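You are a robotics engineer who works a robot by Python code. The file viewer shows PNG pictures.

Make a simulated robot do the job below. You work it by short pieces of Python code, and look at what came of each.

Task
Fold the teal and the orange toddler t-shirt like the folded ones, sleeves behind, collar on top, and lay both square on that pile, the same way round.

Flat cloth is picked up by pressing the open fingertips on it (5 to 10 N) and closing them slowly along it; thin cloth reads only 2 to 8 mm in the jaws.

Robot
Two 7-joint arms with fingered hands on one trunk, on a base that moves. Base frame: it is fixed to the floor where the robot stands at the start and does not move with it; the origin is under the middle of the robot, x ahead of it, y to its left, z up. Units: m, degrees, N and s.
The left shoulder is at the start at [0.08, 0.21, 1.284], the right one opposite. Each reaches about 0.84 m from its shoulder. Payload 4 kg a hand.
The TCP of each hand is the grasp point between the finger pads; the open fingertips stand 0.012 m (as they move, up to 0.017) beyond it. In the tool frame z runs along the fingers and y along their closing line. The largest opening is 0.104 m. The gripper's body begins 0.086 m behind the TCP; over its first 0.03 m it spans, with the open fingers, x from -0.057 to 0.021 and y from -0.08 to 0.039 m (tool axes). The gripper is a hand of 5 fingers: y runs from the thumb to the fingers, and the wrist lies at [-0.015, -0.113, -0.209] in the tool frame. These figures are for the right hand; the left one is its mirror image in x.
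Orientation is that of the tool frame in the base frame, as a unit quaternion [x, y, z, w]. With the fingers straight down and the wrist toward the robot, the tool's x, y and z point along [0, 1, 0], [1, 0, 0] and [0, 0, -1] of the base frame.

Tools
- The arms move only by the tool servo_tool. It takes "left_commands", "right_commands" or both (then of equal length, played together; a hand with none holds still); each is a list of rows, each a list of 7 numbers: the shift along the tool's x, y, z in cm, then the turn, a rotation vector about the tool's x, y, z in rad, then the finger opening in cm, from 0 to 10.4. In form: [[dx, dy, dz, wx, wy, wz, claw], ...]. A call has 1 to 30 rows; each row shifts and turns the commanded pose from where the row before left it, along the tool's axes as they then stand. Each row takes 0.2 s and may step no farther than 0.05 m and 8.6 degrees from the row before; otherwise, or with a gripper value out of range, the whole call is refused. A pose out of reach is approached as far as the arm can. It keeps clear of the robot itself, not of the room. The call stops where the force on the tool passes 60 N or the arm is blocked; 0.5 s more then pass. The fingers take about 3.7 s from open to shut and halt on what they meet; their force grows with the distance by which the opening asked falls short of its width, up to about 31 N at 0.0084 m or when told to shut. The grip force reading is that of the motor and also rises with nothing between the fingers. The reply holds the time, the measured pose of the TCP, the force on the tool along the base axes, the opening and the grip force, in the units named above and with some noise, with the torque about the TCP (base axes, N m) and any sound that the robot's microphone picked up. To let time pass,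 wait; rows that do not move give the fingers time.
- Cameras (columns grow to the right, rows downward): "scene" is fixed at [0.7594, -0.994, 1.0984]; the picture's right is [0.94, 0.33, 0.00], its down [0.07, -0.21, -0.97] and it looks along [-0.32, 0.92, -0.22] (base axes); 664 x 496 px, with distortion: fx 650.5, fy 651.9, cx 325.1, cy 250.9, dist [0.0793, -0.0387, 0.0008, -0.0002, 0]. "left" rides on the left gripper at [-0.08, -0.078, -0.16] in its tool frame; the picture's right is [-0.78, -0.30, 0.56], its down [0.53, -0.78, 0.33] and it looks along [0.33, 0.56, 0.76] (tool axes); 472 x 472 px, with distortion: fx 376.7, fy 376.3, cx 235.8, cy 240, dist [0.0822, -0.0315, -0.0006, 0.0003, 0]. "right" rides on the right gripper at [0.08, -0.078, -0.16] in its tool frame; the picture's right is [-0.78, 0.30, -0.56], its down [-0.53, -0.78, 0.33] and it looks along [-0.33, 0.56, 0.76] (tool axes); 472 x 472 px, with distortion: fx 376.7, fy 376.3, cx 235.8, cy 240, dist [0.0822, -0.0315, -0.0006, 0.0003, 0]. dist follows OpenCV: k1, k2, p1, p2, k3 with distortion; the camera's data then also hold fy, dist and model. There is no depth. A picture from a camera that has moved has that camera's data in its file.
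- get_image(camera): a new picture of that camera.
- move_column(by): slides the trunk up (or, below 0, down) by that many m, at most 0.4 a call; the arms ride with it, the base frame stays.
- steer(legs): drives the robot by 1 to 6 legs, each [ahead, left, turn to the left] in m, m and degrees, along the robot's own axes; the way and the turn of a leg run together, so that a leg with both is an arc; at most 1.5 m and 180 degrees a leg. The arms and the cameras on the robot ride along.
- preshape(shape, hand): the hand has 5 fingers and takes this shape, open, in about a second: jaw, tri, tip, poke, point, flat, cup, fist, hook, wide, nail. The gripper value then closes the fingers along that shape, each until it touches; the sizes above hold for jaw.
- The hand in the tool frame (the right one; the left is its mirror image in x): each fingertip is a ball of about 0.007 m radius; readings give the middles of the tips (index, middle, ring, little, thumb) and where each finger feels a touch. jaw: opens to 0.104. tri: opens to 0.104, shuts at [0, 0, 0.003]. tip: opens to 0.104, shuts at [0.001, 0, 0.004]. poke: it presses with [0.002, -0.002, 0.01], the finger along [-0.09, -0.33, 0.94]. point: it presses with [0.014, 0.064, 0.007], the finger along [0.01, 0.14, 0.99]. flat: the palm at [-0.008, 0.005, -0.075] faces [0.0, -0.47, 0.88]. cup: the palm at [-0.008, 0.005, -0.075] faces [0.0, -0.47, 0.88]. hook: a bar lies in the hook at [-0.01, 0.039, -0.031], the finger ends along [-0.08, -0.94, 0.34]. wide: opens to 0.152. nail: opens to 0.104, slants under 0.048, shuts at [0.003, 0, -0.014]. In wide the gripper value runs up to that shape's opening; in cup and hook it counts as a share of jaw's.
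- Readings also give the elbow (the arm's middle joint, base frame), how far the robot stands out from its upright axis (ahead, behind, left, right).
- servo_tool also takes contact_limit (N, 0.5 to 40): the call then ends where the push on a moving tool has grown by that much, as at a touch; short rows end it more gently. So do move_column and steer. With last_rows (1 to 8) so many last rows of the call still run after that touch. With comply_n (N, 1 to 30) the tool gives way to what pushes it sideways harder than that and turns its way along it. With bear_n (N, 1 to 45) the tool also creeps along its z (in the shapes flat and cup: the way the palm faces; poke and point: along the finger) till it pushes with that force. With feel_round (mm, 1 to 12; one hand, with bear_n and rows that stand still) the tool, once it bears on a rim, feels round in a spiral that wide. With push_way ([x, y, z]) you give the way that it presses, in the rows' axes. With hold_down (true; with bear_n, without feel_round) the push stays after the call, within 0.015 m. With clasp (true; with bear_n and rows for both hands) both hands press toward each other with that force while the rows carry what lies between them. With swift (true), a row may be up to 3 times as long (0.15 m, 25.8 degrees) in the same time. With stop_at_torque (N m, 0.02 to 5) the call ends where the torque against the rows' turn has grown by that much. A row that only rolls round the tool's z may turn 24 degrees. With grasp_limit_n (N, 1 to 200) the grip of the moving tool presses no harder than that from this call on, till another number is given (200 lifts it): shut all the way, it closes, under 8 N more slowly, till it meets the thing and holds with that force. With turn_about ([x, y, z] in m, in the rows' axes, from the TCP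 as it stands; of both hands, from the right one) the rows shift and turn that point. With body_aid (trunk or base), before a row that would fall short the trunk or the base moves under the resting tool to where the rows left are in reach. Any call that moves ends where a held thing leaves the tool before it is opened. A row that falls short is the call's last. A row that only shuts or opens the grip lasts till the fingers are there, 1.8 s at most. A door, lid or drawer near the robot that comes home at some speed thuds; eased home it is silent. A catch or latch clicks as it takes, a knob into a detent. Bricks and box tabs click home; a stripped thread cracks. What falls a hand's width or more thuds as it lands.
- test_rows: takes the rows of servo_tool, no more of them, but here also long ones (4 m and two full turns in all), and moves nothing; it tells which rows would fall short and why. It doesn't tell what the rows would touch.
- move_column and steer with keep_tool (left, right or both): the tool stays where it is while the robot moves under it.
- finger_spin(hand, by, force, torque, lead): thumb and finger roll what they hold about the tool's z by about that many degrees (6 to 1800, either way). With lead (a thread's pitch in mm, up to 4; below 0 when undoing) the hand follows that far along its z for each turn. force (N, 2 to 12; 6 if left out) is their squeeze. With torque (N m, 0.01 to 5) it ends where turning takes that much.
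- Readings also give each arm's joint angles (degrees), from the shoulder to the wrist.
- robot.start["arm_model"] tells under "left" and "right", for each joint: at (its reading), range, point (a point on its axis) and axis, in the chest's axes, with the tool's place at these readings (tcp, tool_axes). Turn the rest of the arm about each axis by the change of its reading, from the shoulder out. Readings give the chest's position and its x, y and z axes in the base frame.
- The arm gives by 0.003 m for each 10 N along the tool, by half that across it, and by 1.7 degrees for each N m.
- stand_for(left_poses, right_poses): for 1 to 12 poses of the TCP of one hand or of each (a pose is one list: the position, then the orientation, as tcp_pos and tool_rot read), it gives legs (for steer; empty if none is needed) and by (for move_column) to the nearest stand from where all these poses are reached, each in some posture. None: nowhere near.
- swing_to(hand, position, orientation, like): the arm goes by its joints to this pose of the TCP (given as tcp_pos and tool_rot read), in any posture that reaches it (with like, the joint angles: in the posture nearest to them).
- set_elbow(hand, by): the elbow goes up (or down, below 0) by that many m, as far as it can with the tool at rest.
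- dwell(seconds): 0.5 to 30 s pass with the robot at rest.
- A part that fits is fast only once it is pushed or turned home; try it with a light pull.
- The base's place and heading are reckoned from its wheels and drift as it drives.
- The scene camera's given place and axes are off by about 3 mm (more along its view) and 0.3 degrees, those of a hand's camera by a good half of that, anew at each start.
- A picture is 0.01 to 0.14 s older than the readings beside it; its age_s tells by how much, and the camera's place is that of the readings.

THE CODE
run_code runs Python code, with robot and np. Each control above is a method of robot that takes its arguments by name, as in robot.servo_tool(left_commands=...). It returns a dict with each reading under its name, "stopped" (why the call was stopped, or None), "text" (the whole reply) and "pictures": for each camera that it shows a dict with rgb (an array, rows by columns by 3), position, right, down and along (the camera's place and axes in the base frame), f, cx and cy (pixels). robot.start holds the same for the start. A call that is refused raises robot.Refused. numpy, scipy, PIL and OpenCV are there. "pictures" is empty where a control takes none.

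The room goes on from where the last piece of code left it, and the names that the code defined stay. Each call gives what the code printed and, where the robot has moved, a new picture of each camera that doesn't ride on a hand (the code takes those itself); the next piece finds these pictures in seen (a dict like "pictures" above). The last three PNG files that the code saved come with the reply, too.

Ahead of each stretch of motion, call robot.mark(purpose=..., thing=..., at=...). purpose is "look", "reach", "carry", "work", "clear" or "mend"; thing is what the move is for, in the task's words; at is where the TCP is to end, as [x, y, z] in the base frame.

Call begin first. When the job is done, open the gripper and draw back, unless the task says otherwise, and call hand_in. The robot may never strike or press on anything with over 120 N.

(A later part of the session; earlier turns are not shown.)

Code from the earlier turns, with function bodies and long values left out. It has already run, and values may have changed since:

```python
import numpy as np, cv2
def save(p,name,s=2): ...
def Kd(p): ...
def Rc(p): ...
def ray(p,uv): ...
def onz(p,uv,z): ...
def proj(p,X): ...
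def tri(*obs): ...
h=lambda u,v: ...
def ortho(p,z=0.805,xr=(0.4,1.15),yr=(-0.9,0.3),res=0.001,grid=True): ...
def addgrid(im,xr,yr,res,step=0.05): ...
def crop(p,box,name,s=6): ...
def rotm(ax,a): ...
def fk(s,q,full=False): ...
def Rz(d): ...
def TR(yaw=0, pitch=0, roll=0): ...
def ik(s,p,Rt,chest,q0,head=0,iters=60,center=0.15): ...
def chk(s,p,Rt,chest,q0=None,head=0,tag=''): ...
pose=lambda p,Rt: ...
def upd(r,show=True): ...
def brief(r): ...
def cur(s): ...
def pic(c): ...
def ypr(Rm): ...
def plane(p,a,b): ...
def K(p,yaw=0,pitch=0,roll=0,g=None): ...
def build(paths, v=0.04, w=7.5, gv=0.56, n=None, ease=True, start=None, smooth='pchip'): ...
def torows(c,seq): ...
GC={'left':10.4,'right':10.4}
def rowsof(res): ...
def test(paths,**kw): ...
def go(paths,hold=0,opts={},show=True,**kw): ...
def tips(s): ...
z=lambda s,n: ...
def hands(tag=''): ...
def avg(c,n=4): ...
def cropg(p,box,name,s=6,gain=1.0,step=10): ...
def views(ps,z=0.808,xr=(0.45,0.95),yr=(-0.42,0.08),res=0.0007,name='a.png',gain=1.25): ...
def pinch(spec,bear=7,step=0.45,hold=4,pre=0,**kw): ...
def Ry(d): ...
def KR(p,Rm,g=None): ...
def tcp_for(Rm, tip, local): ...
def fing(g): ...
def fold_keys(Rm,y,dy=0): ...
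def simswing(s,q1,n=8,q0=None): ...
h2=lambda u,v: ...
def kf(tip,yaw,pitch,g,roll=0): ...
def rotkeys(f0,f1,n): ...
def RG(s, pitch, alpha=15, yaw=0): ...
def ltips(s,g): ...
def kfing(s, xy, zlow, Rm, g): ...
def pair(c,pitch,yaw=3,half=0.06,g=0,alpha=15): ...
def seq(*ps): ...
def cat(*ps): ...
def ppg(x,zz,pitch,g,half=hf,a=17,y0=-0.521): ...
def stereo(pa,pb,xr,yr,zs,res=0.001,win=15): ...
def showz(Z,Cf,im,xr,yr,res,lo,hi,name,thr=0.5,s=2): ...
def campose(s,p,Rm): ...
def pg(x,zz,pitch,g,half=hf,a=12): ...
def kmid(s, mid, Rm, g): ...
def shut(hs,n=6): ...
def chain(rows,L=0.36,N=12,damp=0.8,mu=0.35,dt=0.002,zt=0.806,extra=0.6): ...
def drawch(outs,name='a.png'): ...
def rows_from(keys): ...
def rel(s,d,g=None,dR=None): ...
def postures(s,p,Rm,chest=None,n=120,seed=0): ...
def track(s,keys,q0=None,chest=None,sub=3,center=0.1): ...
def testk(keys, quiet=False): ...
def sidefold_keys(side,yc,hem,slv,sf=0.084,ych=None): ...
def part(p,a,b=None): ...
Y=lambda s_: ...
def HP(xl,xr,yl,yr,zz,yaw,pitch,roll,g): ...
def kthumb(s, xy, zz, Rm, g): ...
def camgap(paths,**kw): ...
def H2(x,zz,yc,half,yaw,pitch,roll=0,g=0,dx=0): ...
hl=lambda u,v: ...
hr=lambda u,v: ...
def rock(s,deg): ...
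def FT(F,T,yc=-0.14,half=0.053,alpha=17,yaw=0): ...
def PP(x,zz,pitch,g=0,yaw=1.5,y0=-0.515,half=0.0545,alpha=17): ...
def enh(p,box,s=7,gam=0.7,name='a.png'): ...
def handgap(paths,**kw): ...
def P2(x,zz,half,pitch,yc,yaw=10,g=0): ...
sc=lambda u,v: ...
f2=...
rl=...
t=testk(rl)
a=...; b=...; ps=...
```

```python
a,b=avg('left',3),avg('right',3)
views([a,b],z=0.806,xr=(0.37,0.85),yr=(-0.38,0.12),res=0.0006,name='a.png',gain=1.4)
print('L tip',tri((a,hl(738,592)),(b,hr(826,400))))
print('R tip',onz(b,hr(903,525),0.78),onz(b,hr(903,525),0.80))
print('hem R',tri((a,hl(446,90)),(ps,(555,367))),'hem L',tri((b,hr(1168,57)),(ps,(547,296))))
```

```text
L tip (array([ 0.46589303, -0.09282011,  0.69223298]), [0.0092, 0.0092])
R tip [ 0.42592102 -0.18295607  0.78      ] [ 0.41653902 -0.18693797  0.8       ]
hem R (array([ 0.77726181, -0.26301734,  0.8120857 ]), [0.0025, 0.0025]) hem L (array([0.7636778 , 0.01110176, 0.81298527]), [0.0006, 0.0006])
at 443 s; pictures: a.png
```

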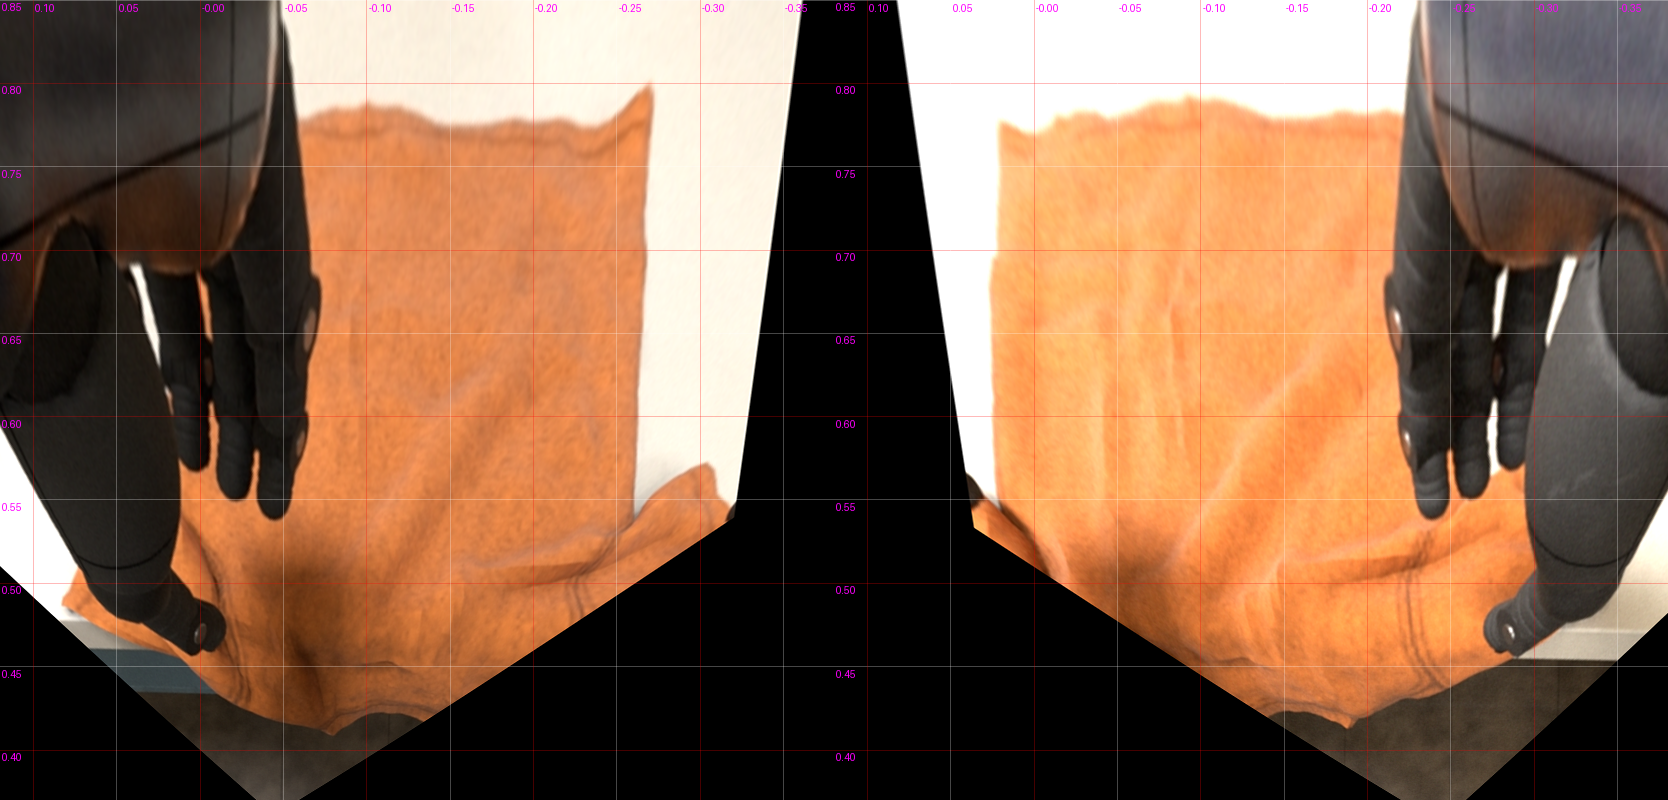

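```python
yc=-0.124
P={'left':[K((0.56,-0.030,0.885),-36,12,0,4.0),K((0.68,-0.028,0.868),-68,6,0,4.0),K((0.728,yc+0.096,0.845),-86,2,0,4.0),K((0.730,yc+0.096,0.822),-88,2,0,4.0)],
   'right':[K((0.56,-0.240,0.885),36,12,0,4.0),K((0.68,-0.224,0.868),68,6,0,4.0),K((0.728,yc-0.096,0.845),86,2,0,4.0),K((0.730,yc-0.096,0.822),88,2,0,4.0)]}
D={'left':[K((0.782,yc+0.098,0.815),-88,2,0,4.0)],'right':[K((0.782,yc-0.098,0.815),88,2,0,4.0)]}
test(cat(P,D)); handgap(cat(P,D))
for s in P: track(s,cat(P,D)[s])
print(ltips('right',4.0)@TR(88,2,0).T)
```

```text
14 rows: every row is in reach
left fingertips at the last pose, as now bent (base frame): [[0.776, -0.052, 0.812], [0.793, -0.052, 0.812], [0.81, -0.051, 0.816], [0.825, -0.053, 0.828], [0.78, 0.0, 0.811]]
right fingertips at the last pose, as now bent (base frame): [[0.777, -0.197, 0.811], [0.794, -0.198, 0.811], [0.811, -0.198, 0.815], [0.826, -0.198, 0.827], [0.782, -0.25, 0.81]]
hand gap [0.135 0.145 0.152 0.146 0.138 0.13  0.123 0.116 0.11  0.102 0.09  0.086
 0.088 0.09 ]
   [ 0.56  -0.03   0.885] [-36.0, 12.0, 0.0] [  6. -21.  -2. 126.  31. -68. -42.] err 0.000 marg 21 elb [0.16 0.05 0.97]
   [ 0.68  -0.028  0.868] [-68.0, 6.0, 0.0] [  9.  20.  -4.  88.  42. -92. -66.] err 0.000 marg 23 elb [0.37 0.08 0.95]
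   [ 0.728 -0.028  0.845] [-86.0, 2.0, -0.0] [ 13.  36. -17.  63.  49. -93. -80.] err 0.000 marg 22 elb [0.44 0.11 0.99]
   [ 0.73  -0.028  0.822] [-88.0, 2.0, 0.0] [ 17.  38. -26.  58.  54. -88. -83.] err 0.000 marg 27 elb [0.44 0.12 0.99]
   [ 0.782 -0.026  0.815] [-88.0, 2.0, 0.0] [ 13.  50. -29.  37.  61. -81. -89.] err 0.000 marg 34 elb [0.49 0.12 1.03]
   [ 0.56  -0.24   0.885] [36.0, 12.0, -0.0] [ -3. -20.  -2. 126.  26. -64. -35.] err 0.000 marg 21 elb [ 0.16 -0.36  0.97]
   [ 0.68  -0.224  0.868] [68.0, 6.0, 0.0] [ -0.  19.  -0.  89.  39. -89. -62.] err 0.000 marg 26 elb [ 0.36 -0.36  0.95]
   [ 0.728 -0.22   0.845] [86.0, 2.0, 0.0] [  5.  36. -12.  63.  45. -90. -77.] err 0.000 marg 25 elb [ 0.44 -0.37  0.99]
   [ 0.73  -0.22   0.822] [88.0, 2.0, 0.0] [  8.  37. -19.  58.  50. -86. -80.] err 0.000 marg 29 elb [ 0.45 -0.39  0.99]
   [ 0.782 -0.222  0.815] [88.0, 2.0, 0.0] [  6.  49. -22.  37.  55. -80. -86.] err 0.000 marg 35 elb [ 0.5  -0.39  1.03]
[[-0.00504976  0.02731602 -0.00305528]
 [ 0.01194049  0.02674017 -0.00355497]
 [ 0.02825996  0.02701314  0.00097719]
 [ 0.04330596  0.02806867  0.01303967]
 [-0.00093806 -0.02686248 -0.00394046]]
at 443 s; pictures: scene
```

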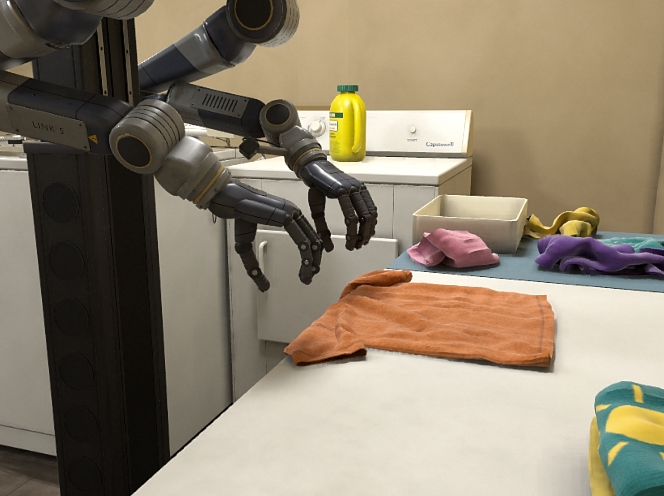

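```python
robot.mark(purpose='reach',thing='lower part of the orange t-shirt',at=[0.73,-0.22,0.82])
P['left'][-1]=K((0.730,yc+0.097,0.820),-88,1,0,4.0); P['right'][-1]=K((0.730,yc-0.097,0.820),88,1,0,4.0)
r=go(P)
a,b=hands('a')
print(tips('left'));print(tips('right'))
```

```text
t 447.0 stopped None
  left [0.7298, -0.028, 0.8208] ypr [-88.1, 1.1, -0.1] F [0.6, -1.2, -1.1] w 0.04 gf 0.0 q [6, 35, -3, 60, 40, -94, -88] elb [0.441, 0.078, 0.984]
  right [0.7302, -0.2228, 0.8187] ypr [87.6, 0.7, 0.2] F [0.0, 0.1, 0.3] w 0.0393 gf 0.0 q [0, 35, -5, 59, 40, -90, -82] elb [0.442, -0.361, 0.985]
   err left [-0.0002 -0.001   0.0008]
   err right [ 0.0002 -0.0018 -0.0013]
left joints allow a turn about the tool's z of: [80.0, -240.0]
right joints allow a turn about the tool's z of: [220.0, -60.0]
[[ 7.245e-01 -5.590e-02  8.183e-01]
 [ 7.410e-01 -5.450e-02  8.166e-01]
 [ 7.591e-01 -5.430e-02  8.213e-01]
 [ 7.736e-01 -5.540e-02  8.338e-01]
 [ 7.289e-01 -5.000e-04  8.172e-01]]
[[ 0.7252 -0.1948  0.8148]
 [ 0.7425 -0.1961  0.8148]
 [ 0.7592 -0.1969  0.8192]
 [ 0.7737 -0.1944  0.831 ]
 [ 0.7295 -0.251   0.8158]]
at 447 s; pictures: scene, handsa.png
```

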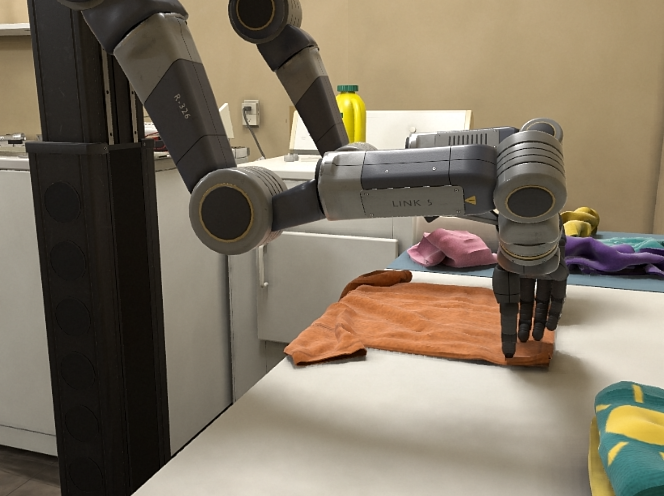

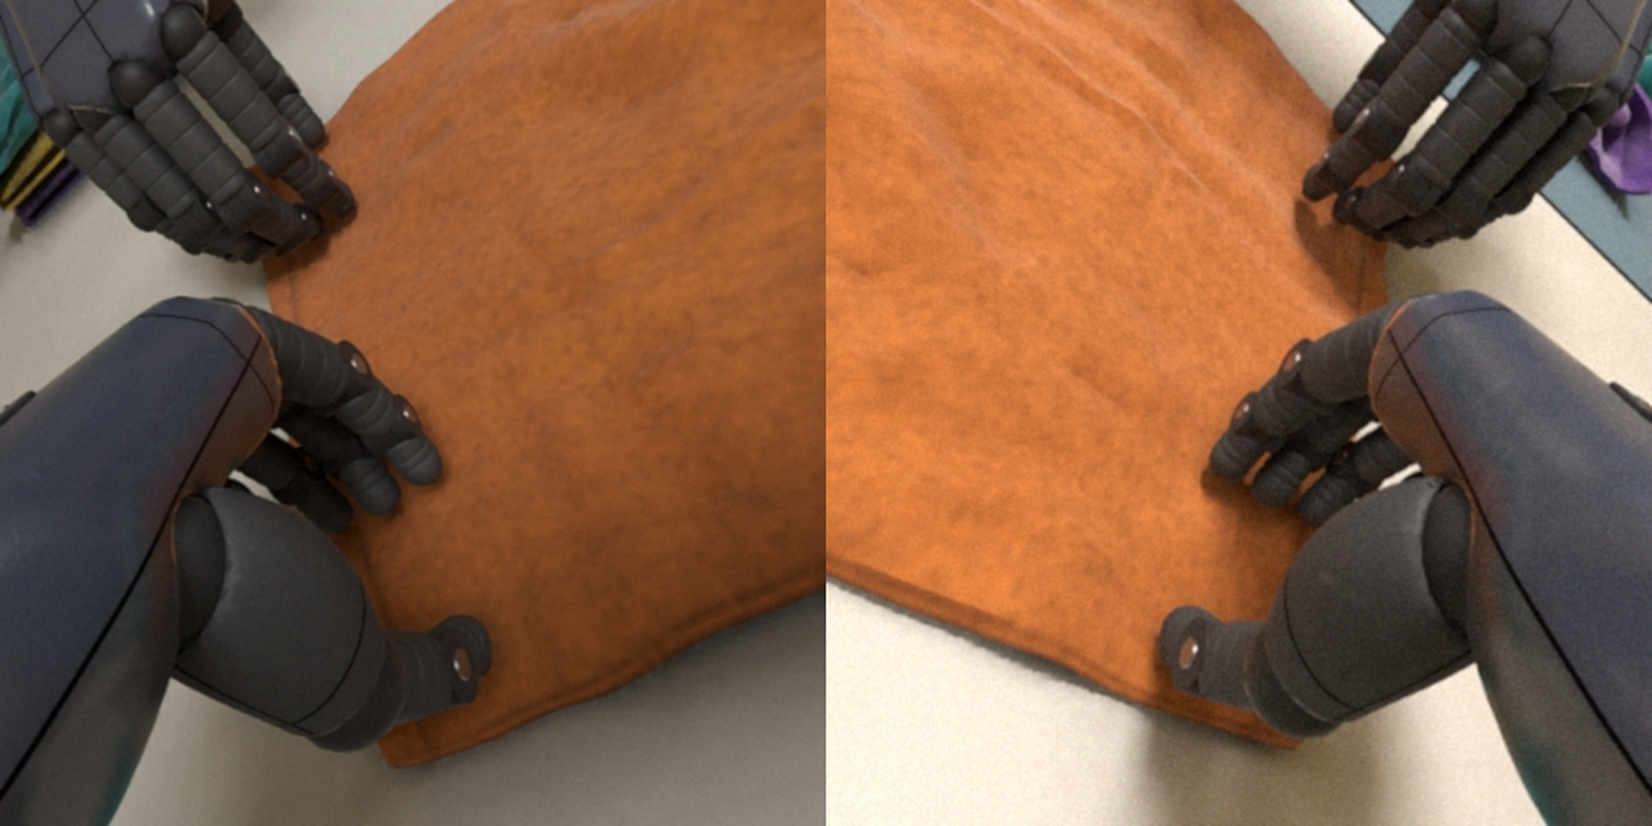

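```python
robot.mark(purpose='work',thing='slide the orange t-shirt fully onto the table',at=[0.782,-0.223,0.814])
rw={}
prof=np.array([0.3,0.7,1,1,1,1,0.7,0.3]); prof/=prof.sum()
for s,dy in(('left',0.002),('right',-0.001)):
    p,Rm,_=cur(s); d=Rm.T@np.array([5.2,dy*100,0])
    rw[s+'_commands']=z(s,5)+[[float(x) for x in np.r_[d*f,0,0,0,GC[s]]] for f in prof]
r=upd(robot.servo_tool(**rw,bear_n=3))
a,b=hands('a')
ps=avg('scene',3); enh(ps,(260,240,640,400),s=4,name='b.png')
```

```text
t 450.1 stopped None
  left [0.7813, -0.0265, 0.8139] ypr [-88.1, 1.0, -0.1] F [-1.5, -2.8, 3.7] w 0.0395 gf 0.2 q [5, 46, -3, 40, 40, -88, -92] elb [0.49, 0.079, 1.02]
  right [0.7827, -0.223, 0.8136] ypr [87.6, 0.7, 0.2] F [-1.3, 0.1, 3.4] w 0.0401 gf 0.1 q [-1, 47, -5, 39, 41, -84, -88] elb [0.491, -0.358, 1.023]
at 450 s; pictures: scene, handsa.png, b.png
```

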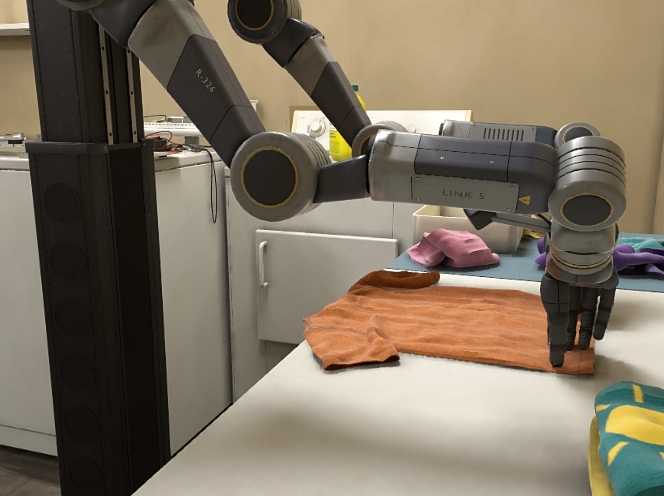

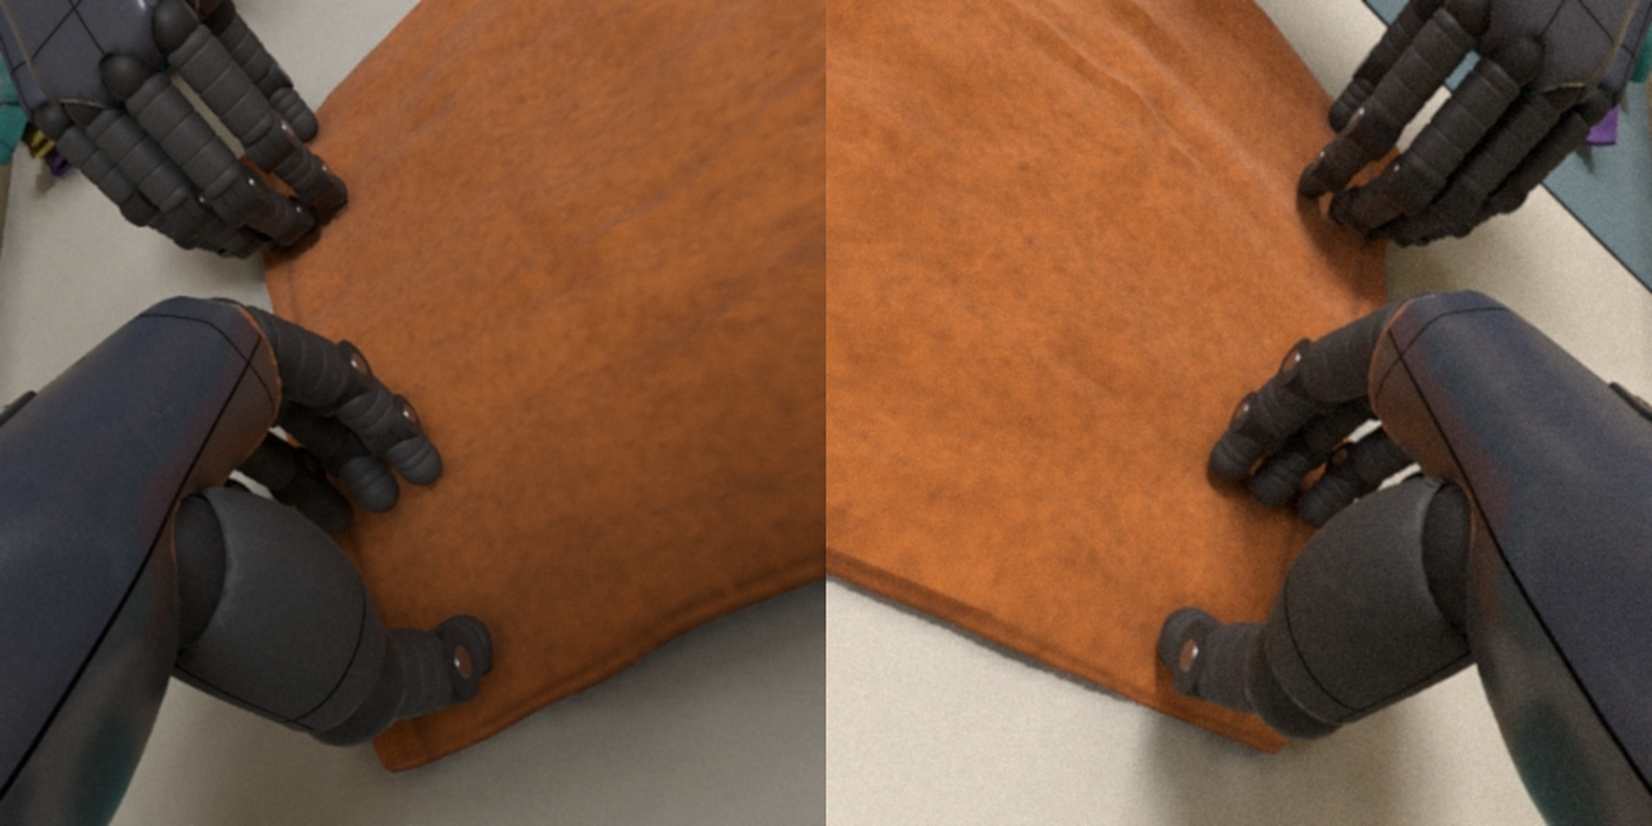

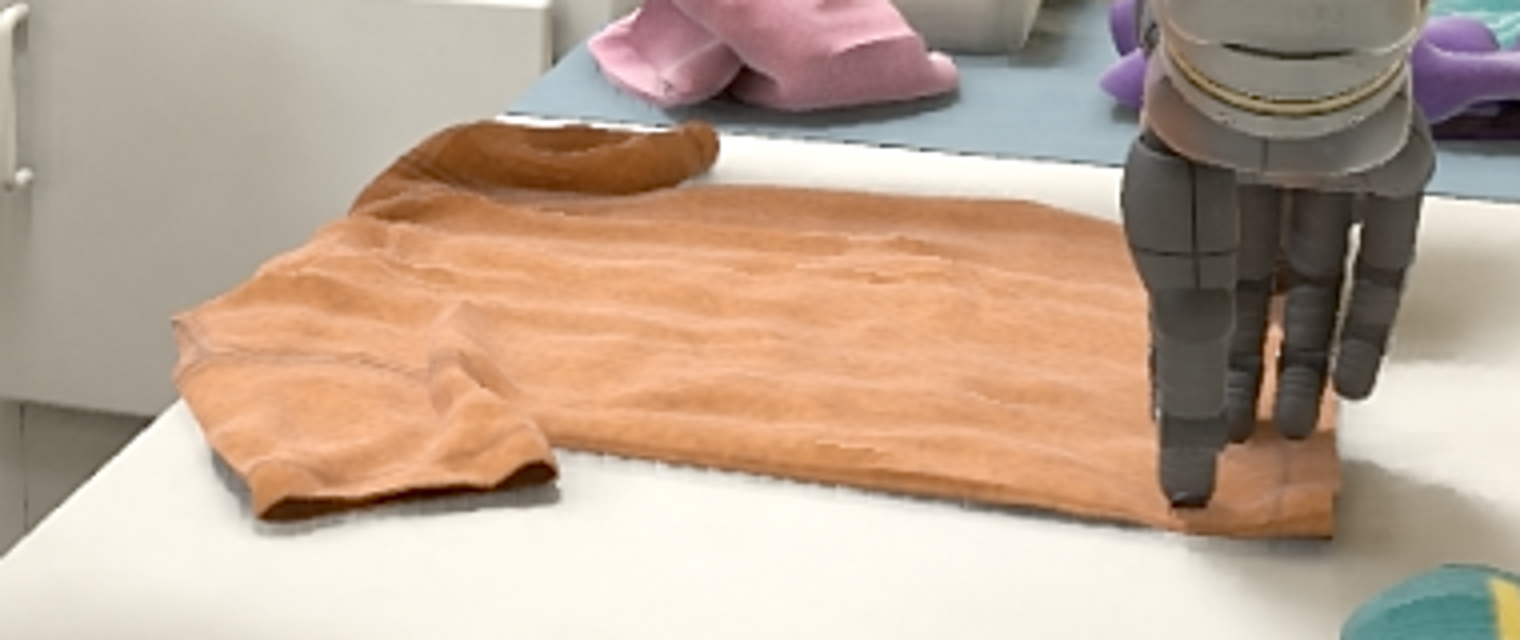

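```python
a,b=avg('left',3),avg('right',3)
views([a,b,ps],z=0.805,xr=(0.42,0.87),yr=(-0.36,0.10),res=0.0008,name='a.png',gain=1.25)
for nm,uv in dict(tipR=(303,319),cuffTop=(325,369),cuffLow=(399,359),hemR=(593,374),armpitR=(398,352)).items():
    print(nm,onz(ps,uv,0.805).round(3),onz(ps,uv,0.81).round(3))
print('hem R corner',onz(b,hr(1283,750),0.804),'hem L corner',onz(a,hl(392,770),0.804))
```

```text
tipR [ 0.448 -0.191  0.805] [ 0.453 -0.205  0.81 ]
cuffTop [ 0.533 -0.345  0.805] [ 0.537 -0.356  0.81 ]
cuffLow [ 0.606 -0.288  0.805] [ 0.608 -0.3    0.81 ]
hemR [ 0.815 -0.257  0.805] [ 0.814 -0.269  0.81 ]
armpitR [ 0.6   -0.267  0.805] [ 0.602 -0.28   0.81 ]
hem R corner [ 0.82465353 -0.26491636  0.804     ] hem L corner [0.81656566 0.02299022 0.804     ]
at 450 s; pictures: a.png
```

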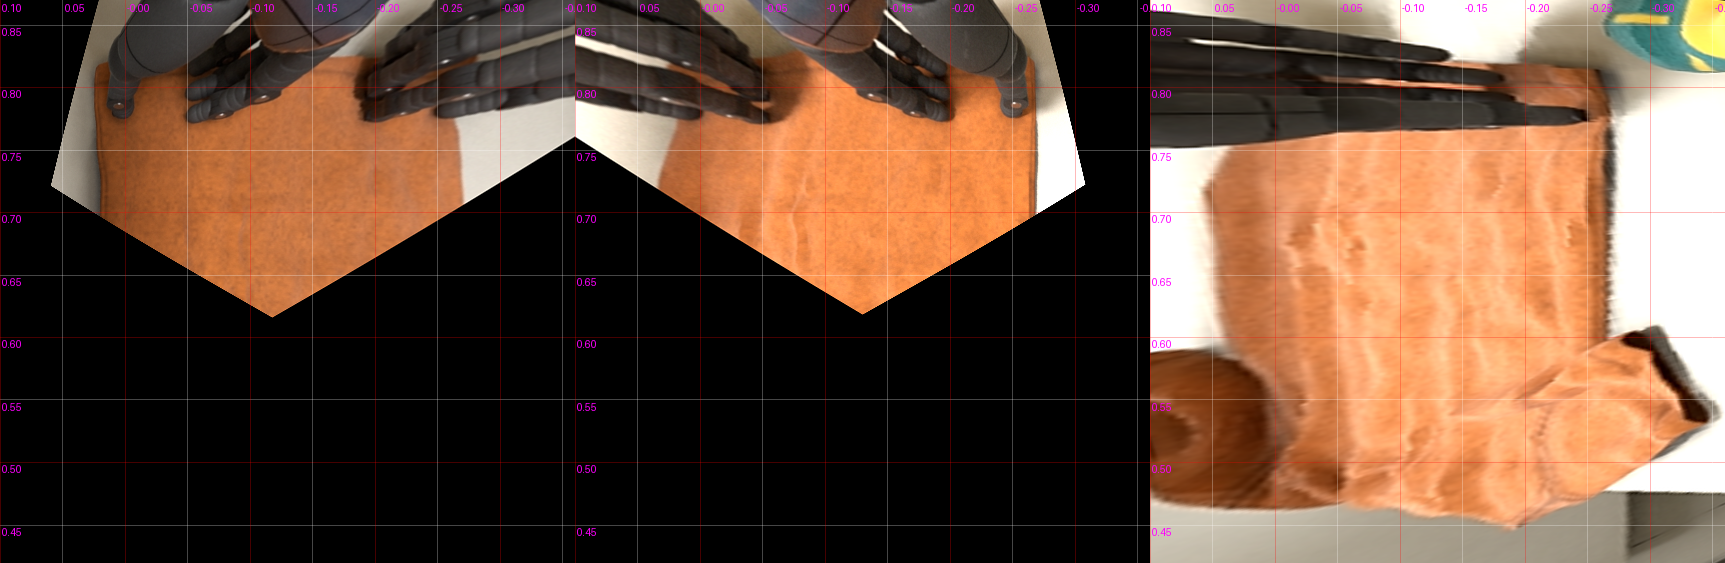

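```python
Rr=TR(88,2,0)
A={'left':[K((0.765,-0.040,0.850),-86,2,0,3.9),K((0.68,-0.14,0.885),-76,4,0,3.6),K((0.60,-0.27,0.878),-66,3,0,3.4),K((0.575,-0.312,0.858),-62,0,0,3.4)],
   'right':[KR((0.783,-0.226,0.826),Rr,4.2),KR((0.786,-0.236,0.828),Rr,5.2),KR((0.787,-0.240,0.824),Rr,5.8),KR((0.787,-0.240,0.8175),Rr,5.8)]}
B={'left':[K((0.575,-0.322,0.816),-62,0,0,3.4)],'right':[KR((0.787,-0.240,0.8175),Rr,5.8)]}
test(cat(A,B)); handgap(cat(A,B))
track('left',cat(A,B)['left'])
```

```text
13 rows: every row is in reach
left fingertips at the last pose, as now bent (base frame): [[0.582, -0.348, 0.809], [0.597, -0.34, 0.809], [0.612, -0.332, 0.813], [0.626, -0.327, 0.825], [0.562, -0.297, 0.81]]
right fingertips at the last pose, as now bent (base frame): [[0.781, -0.213, 0.813], [0.797, -0.213, 0.813], [0.815, -0.214, 0.817], [0.829, -0.212, 0.829], [0.786, -0.268, 0.812]]
hand gap [0.087 0.083 0.074 0.06  0.053 0.054 0.061 0.059 0.046 0.046 0.06  0.062
 0.067]
   [ 0.765 -0.04   0.85 ] [-86.0, 2.0, -0.0] [  7.  43. -11.  53.  46. -91. -83.] err 0.000 marg 24 elb [0.47 0.09 1.01]
   [ 0.68  -0.14   0.885] [-76.0, 4.0, 0.0] [  2.  26. -18.  85.  42. -86. -53.] err 0.000 marg 29 elb [0.4  0.07 0.96]
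   [ 0.6   -0.27   0.878] [-66.0, 3.0, 0.0] [-16.  21. -28.  93.  24. -73. -19.] err 0.000 marg 42 elb [0.38 0.05 0.95]
   [ 0.575 -0.312  0.858] [-62.0, -0.0, 0.0] [-23.  23. -32.  88.  16. -70.  -5.] err 0.000 marg 45 elb [0.39 0.03 0.96]
   [ 0.575 -0.322  0.816] [-62.0, -0.0, 0.0] [-24.  22. -33.  81.  15. -62.  -5.] err 0.000 marg 53 elb [0.38 0.03 0.96]
at 450 s; pictures: scene
```

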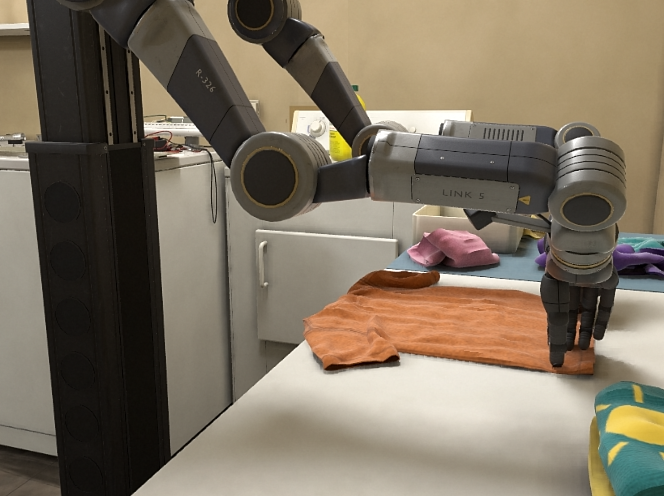

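```python
robot.mark(purpose='reach',thing='right sleeve of the orange t-shirt',at=[0.575,-0.32,0.816])
r=upd(robot.set_elbow(hand='right',by=0.09))
t=test(A)['text']
if 'every row' in t:
    r=go(A)
    a,b=hands('a')
    ps=avg('scene',3)
    views([a,b],z=0.808,xr=(0.42,0.87),yr=(-0.40,0.10),res=0.0006,name='a.png',gain=1.3)
```

```text
t 452.8 stopped None
  left [0.7815, -0.0271, 0.8132] ypr [-88.1, 1.1, -0.0] F [-0.4, -2.8, 1.7] w 0.0314 gf 0.4 q [5, 46, -3, 40, 41, -88, -93] elb [0.49, 0.079, 1.019]
  right [0.7828, -0.2234, 0.8136] ypr [87.6, 0.8, 0.2] F [-0.1, -0.4, 1.6] w 0.0404 gf 0.2 q [19, 65, -90, 40, 113, -60, -82] elb [0.534, -0.468, 1.114]
12 rows: every row is in reach
left fingertips at the last pose, as now bent (base frame): [[0.58, -0.333, 0.852], [0.595, -0.325, 0.851], [0.608, -0.314, 0.855], [0.621, -0.308, 0.867], [0.564, -0.293, 0.853]]
right fingertips at the last pose, as now bent (base frame): [[0.781, -0.212, 0.813], [0.798, -0.213, 0.813], [0.815, -0.214, 0.817], [0.829, -0.212, 0.829], [0.786, -0.268, 0.812]]
t 456.4 stopped None
  left [0.5757, -0.3108, 0.8557] ypr [-62.0, -0.0, 0.0] F [0.3, -0.6, -0.5] w 0.0331 gf 0.2 q [-34, 20, -17, 89, 12, -72, -10] elb [0.363, 0.018, 0.953]
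  right [0.7865, -0.2396, 0.8164] ypr [88.1, 2.0, -0.2] F [0.0, -0.6, 0.8] w 0.0572 gf 0.1 q [21, 65, -88, 38, 113, -62, -86] elb [0.53, -0.474, 1.111]
   err left [ 0.0007  0.0012 -0.0023]
   err right [-0.0005  0.0004 -0.0011]
left joints allow a turn about the tool's z of: [110.0, -110.0]
right joints allow a turn about the tool's z of: [40.0, -20.0]
at 456 s; pictures: scene, handsa.png, a.png
```

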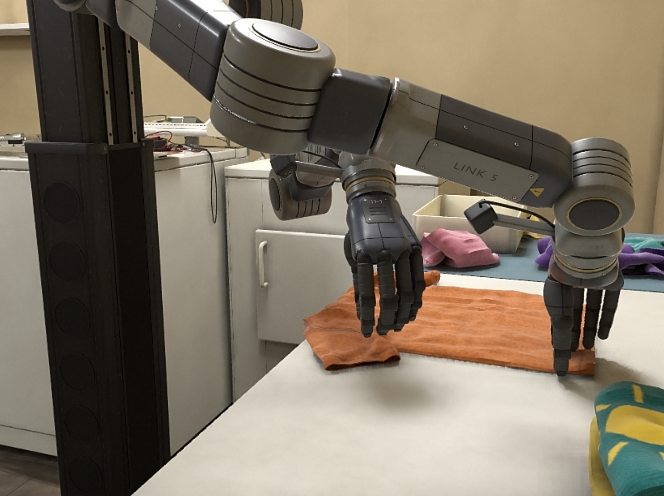

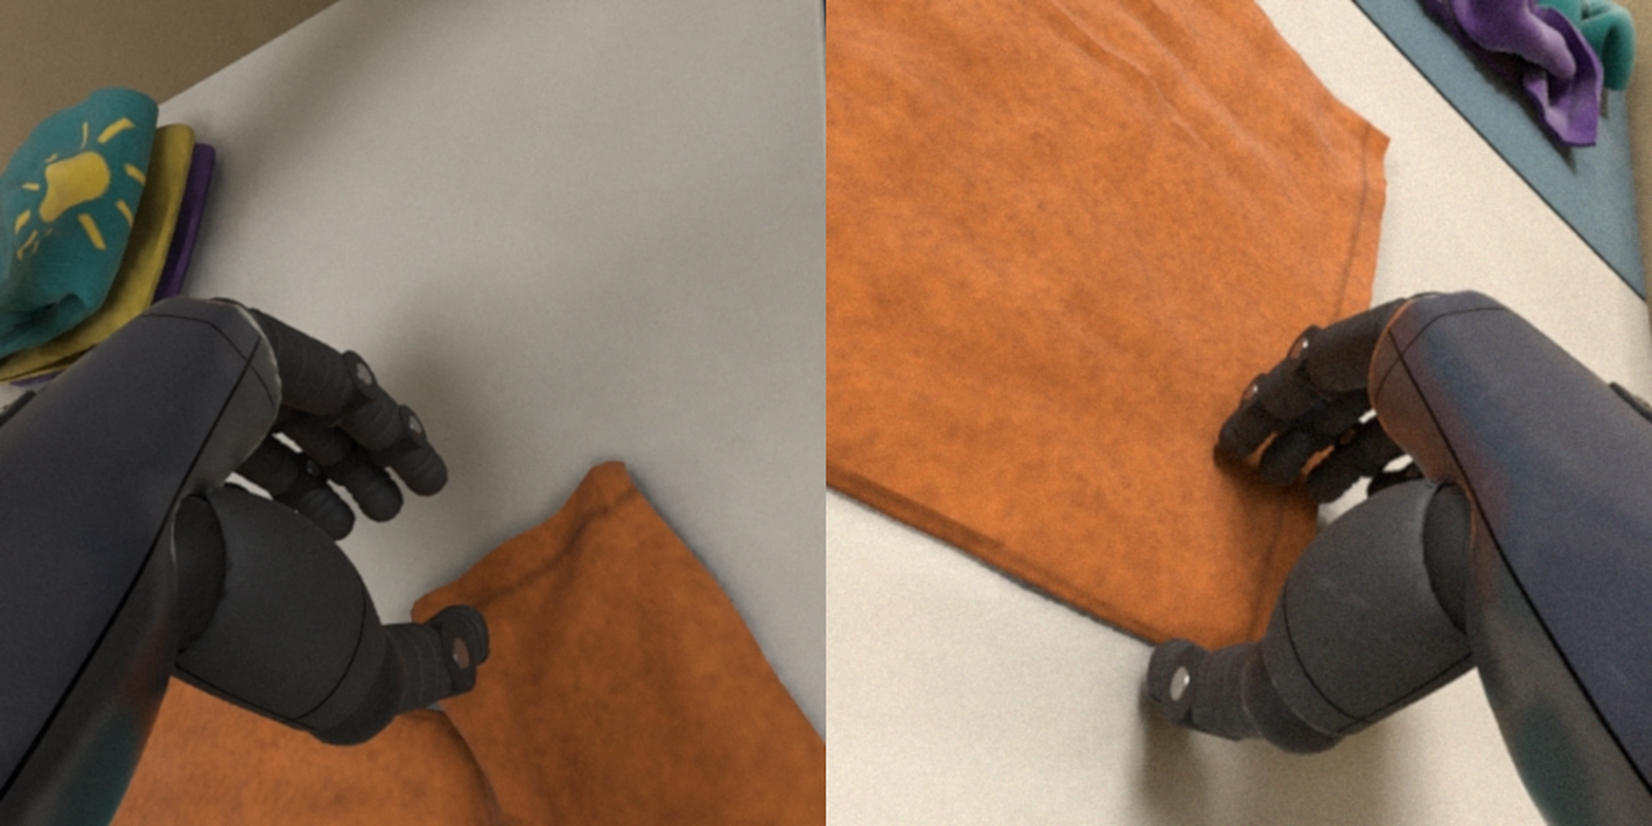

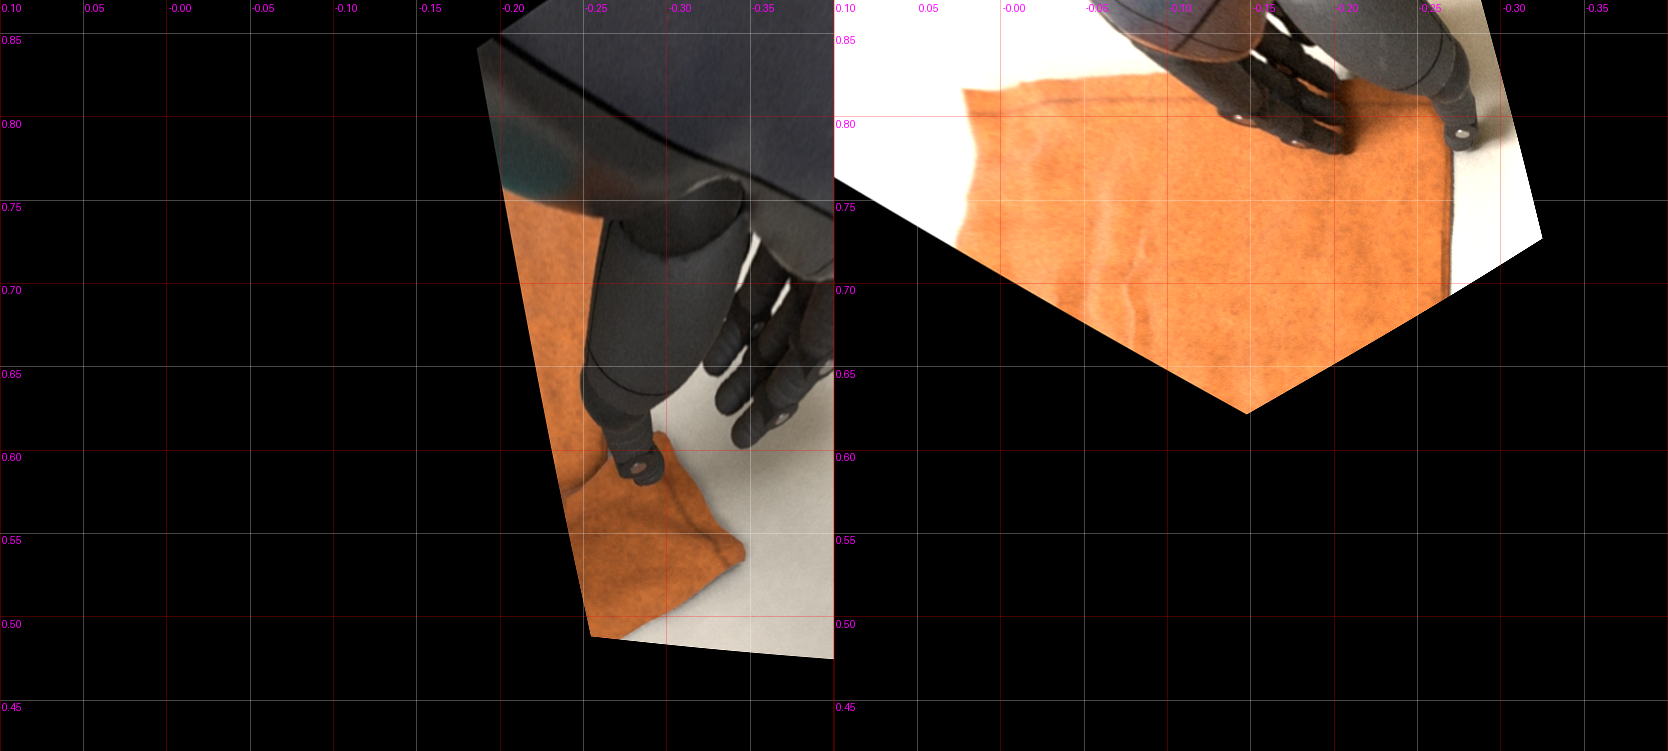

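```python
k=kthumb('left',(0.558,-0.306),0.818,TR(-63,0,0),3.2)
r=go({'left':[k]},show=False)
r=pinch({'left':-1},bear=8,pre=3)
a,b=hands('a')
```

```text
t 460.7 stopped None
  left [0.5639, -0.3158, 0.8113] ypr [-62.9, 0.6, -0.1] F [-0.1, -0.6, 10.5] w 0.0029 gf 30.7 q [-35, 17, -18, 84, 12, -63, -11] elb [0.347, 0.028, 0.948]
  right [0.7865, -0.2393, 0.8162] ypr [88.1, 2.0, -0.2] F [0.7, -0.9, 0.1] w 0.0572 gf 0.0 q [21, 64, -87, 38, 113, -62, -86] elb [0.53, -0.473, 1.111]
['left_touch: [[-0.0053, 0.0113, 0.0111], -, -, -, -]']
at 461 s; pictures: scene, handsa.png
```

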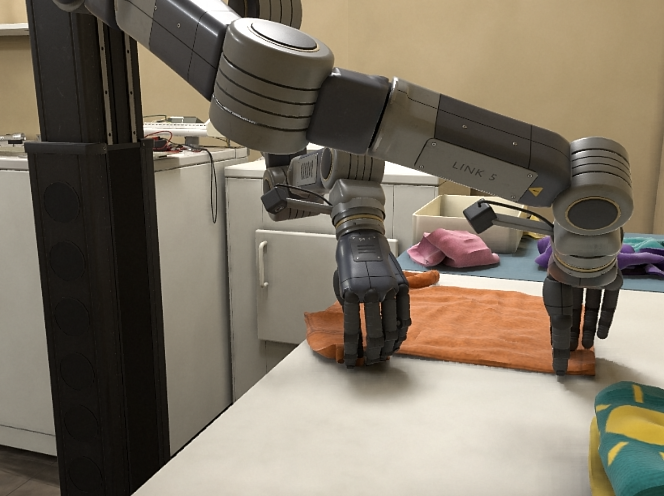

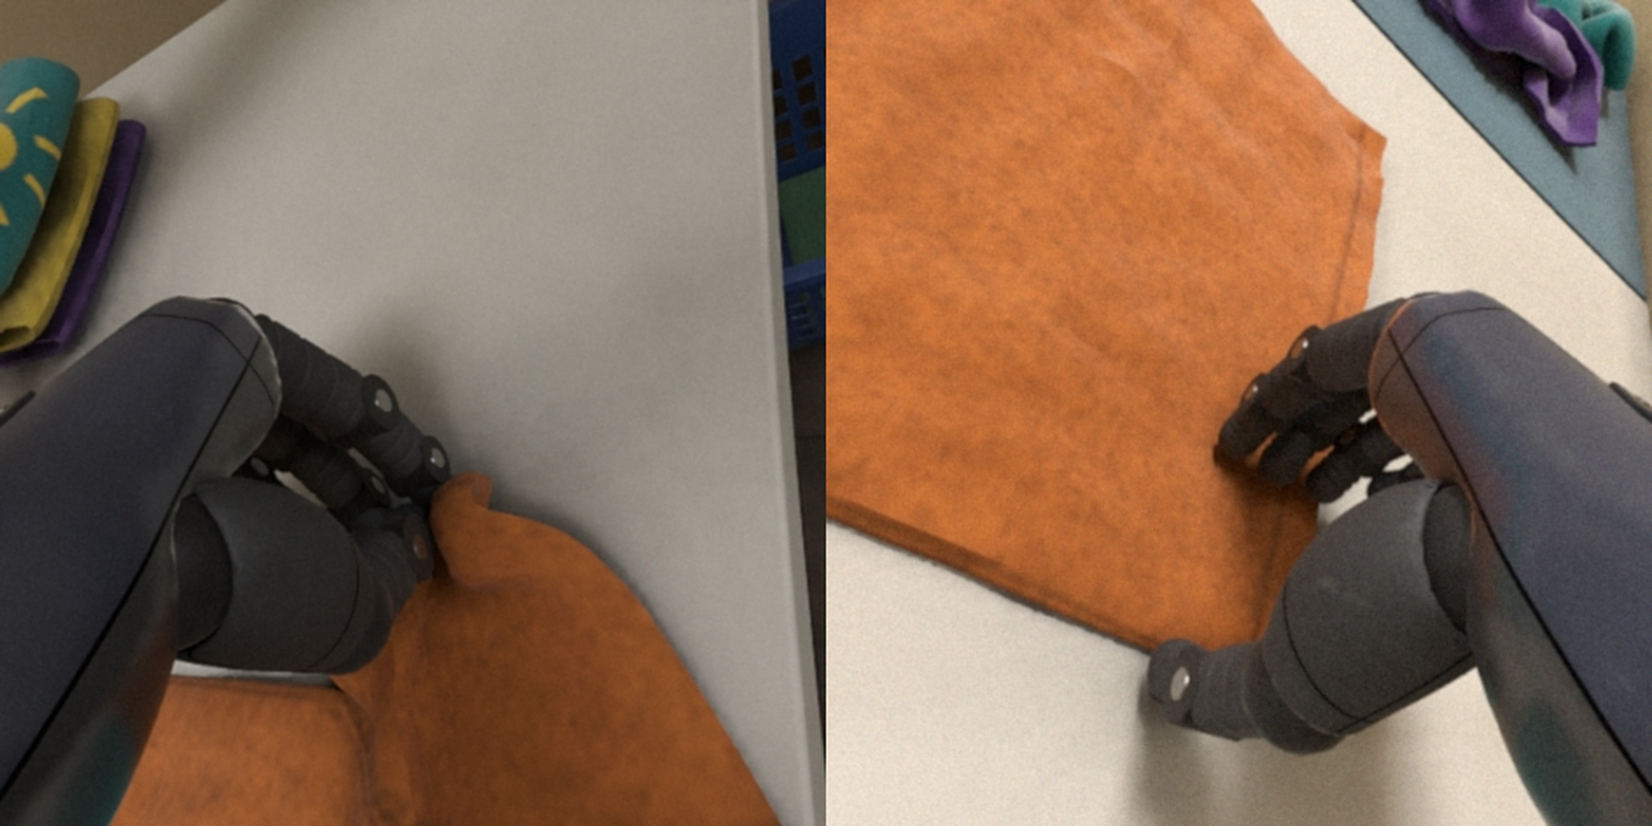

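```python
robot.mark(purpose='work',thing='fold the right side and sleeve of the orange t-shirt onto its back',at=[0.56,-0.12,0.84])
S1={'left':[K((0.564,-0.303,0.856),-66,0,0,0),K((0.563,-0.266,0.897),-73,-6,0,0),K((0.562,-0.218,0.914),-80,-14,0,0)]}
t=test(S1)['text']
if 'every row' in t:
    r=go(S1)
    a,b=hands('a')
    ps=avg('scene',3); enh(ps,(260,220,640,400),s=4,name='b.png')
```

```text
6 rows: every row is in reach
left fingertips at the last pose, as now bent (base frame): [[0.553, -0.227, 0.902], [0.573, -0.223, 0.903], [0.588, -0.217, 0.907], [0.604, -0.219, 0.918], [0.561, -0.224, 0.91]]
t 463.1 stopped None
  left [0.5604, -0.2178, 0.9079] ypr [-79.8, -14.6, -0.2] F [-0.5, -1.1, -2.7] w 0.0012 gf 31.0 q [-25, 26, -17, 97, 22, -103, -29] elb [0.394, 0.017, 0.964]
  right [0.7866, -0.2396, 0.8163] ypr [88.1, 2.0, -0.2] F [0.6, 0.4, 0.4] w 0.0572 gf 0.2 q [21, 65, -88, 38, 113, -62, -86] elb [0.53, -0.474, 1.111]
   err left [-0.0016  0.0002 -0.0061]
left joints allow a turn about the tool's z of: [120.0, -160.0]
at 463 s; pictures: scene, handsa.png, b.png
```

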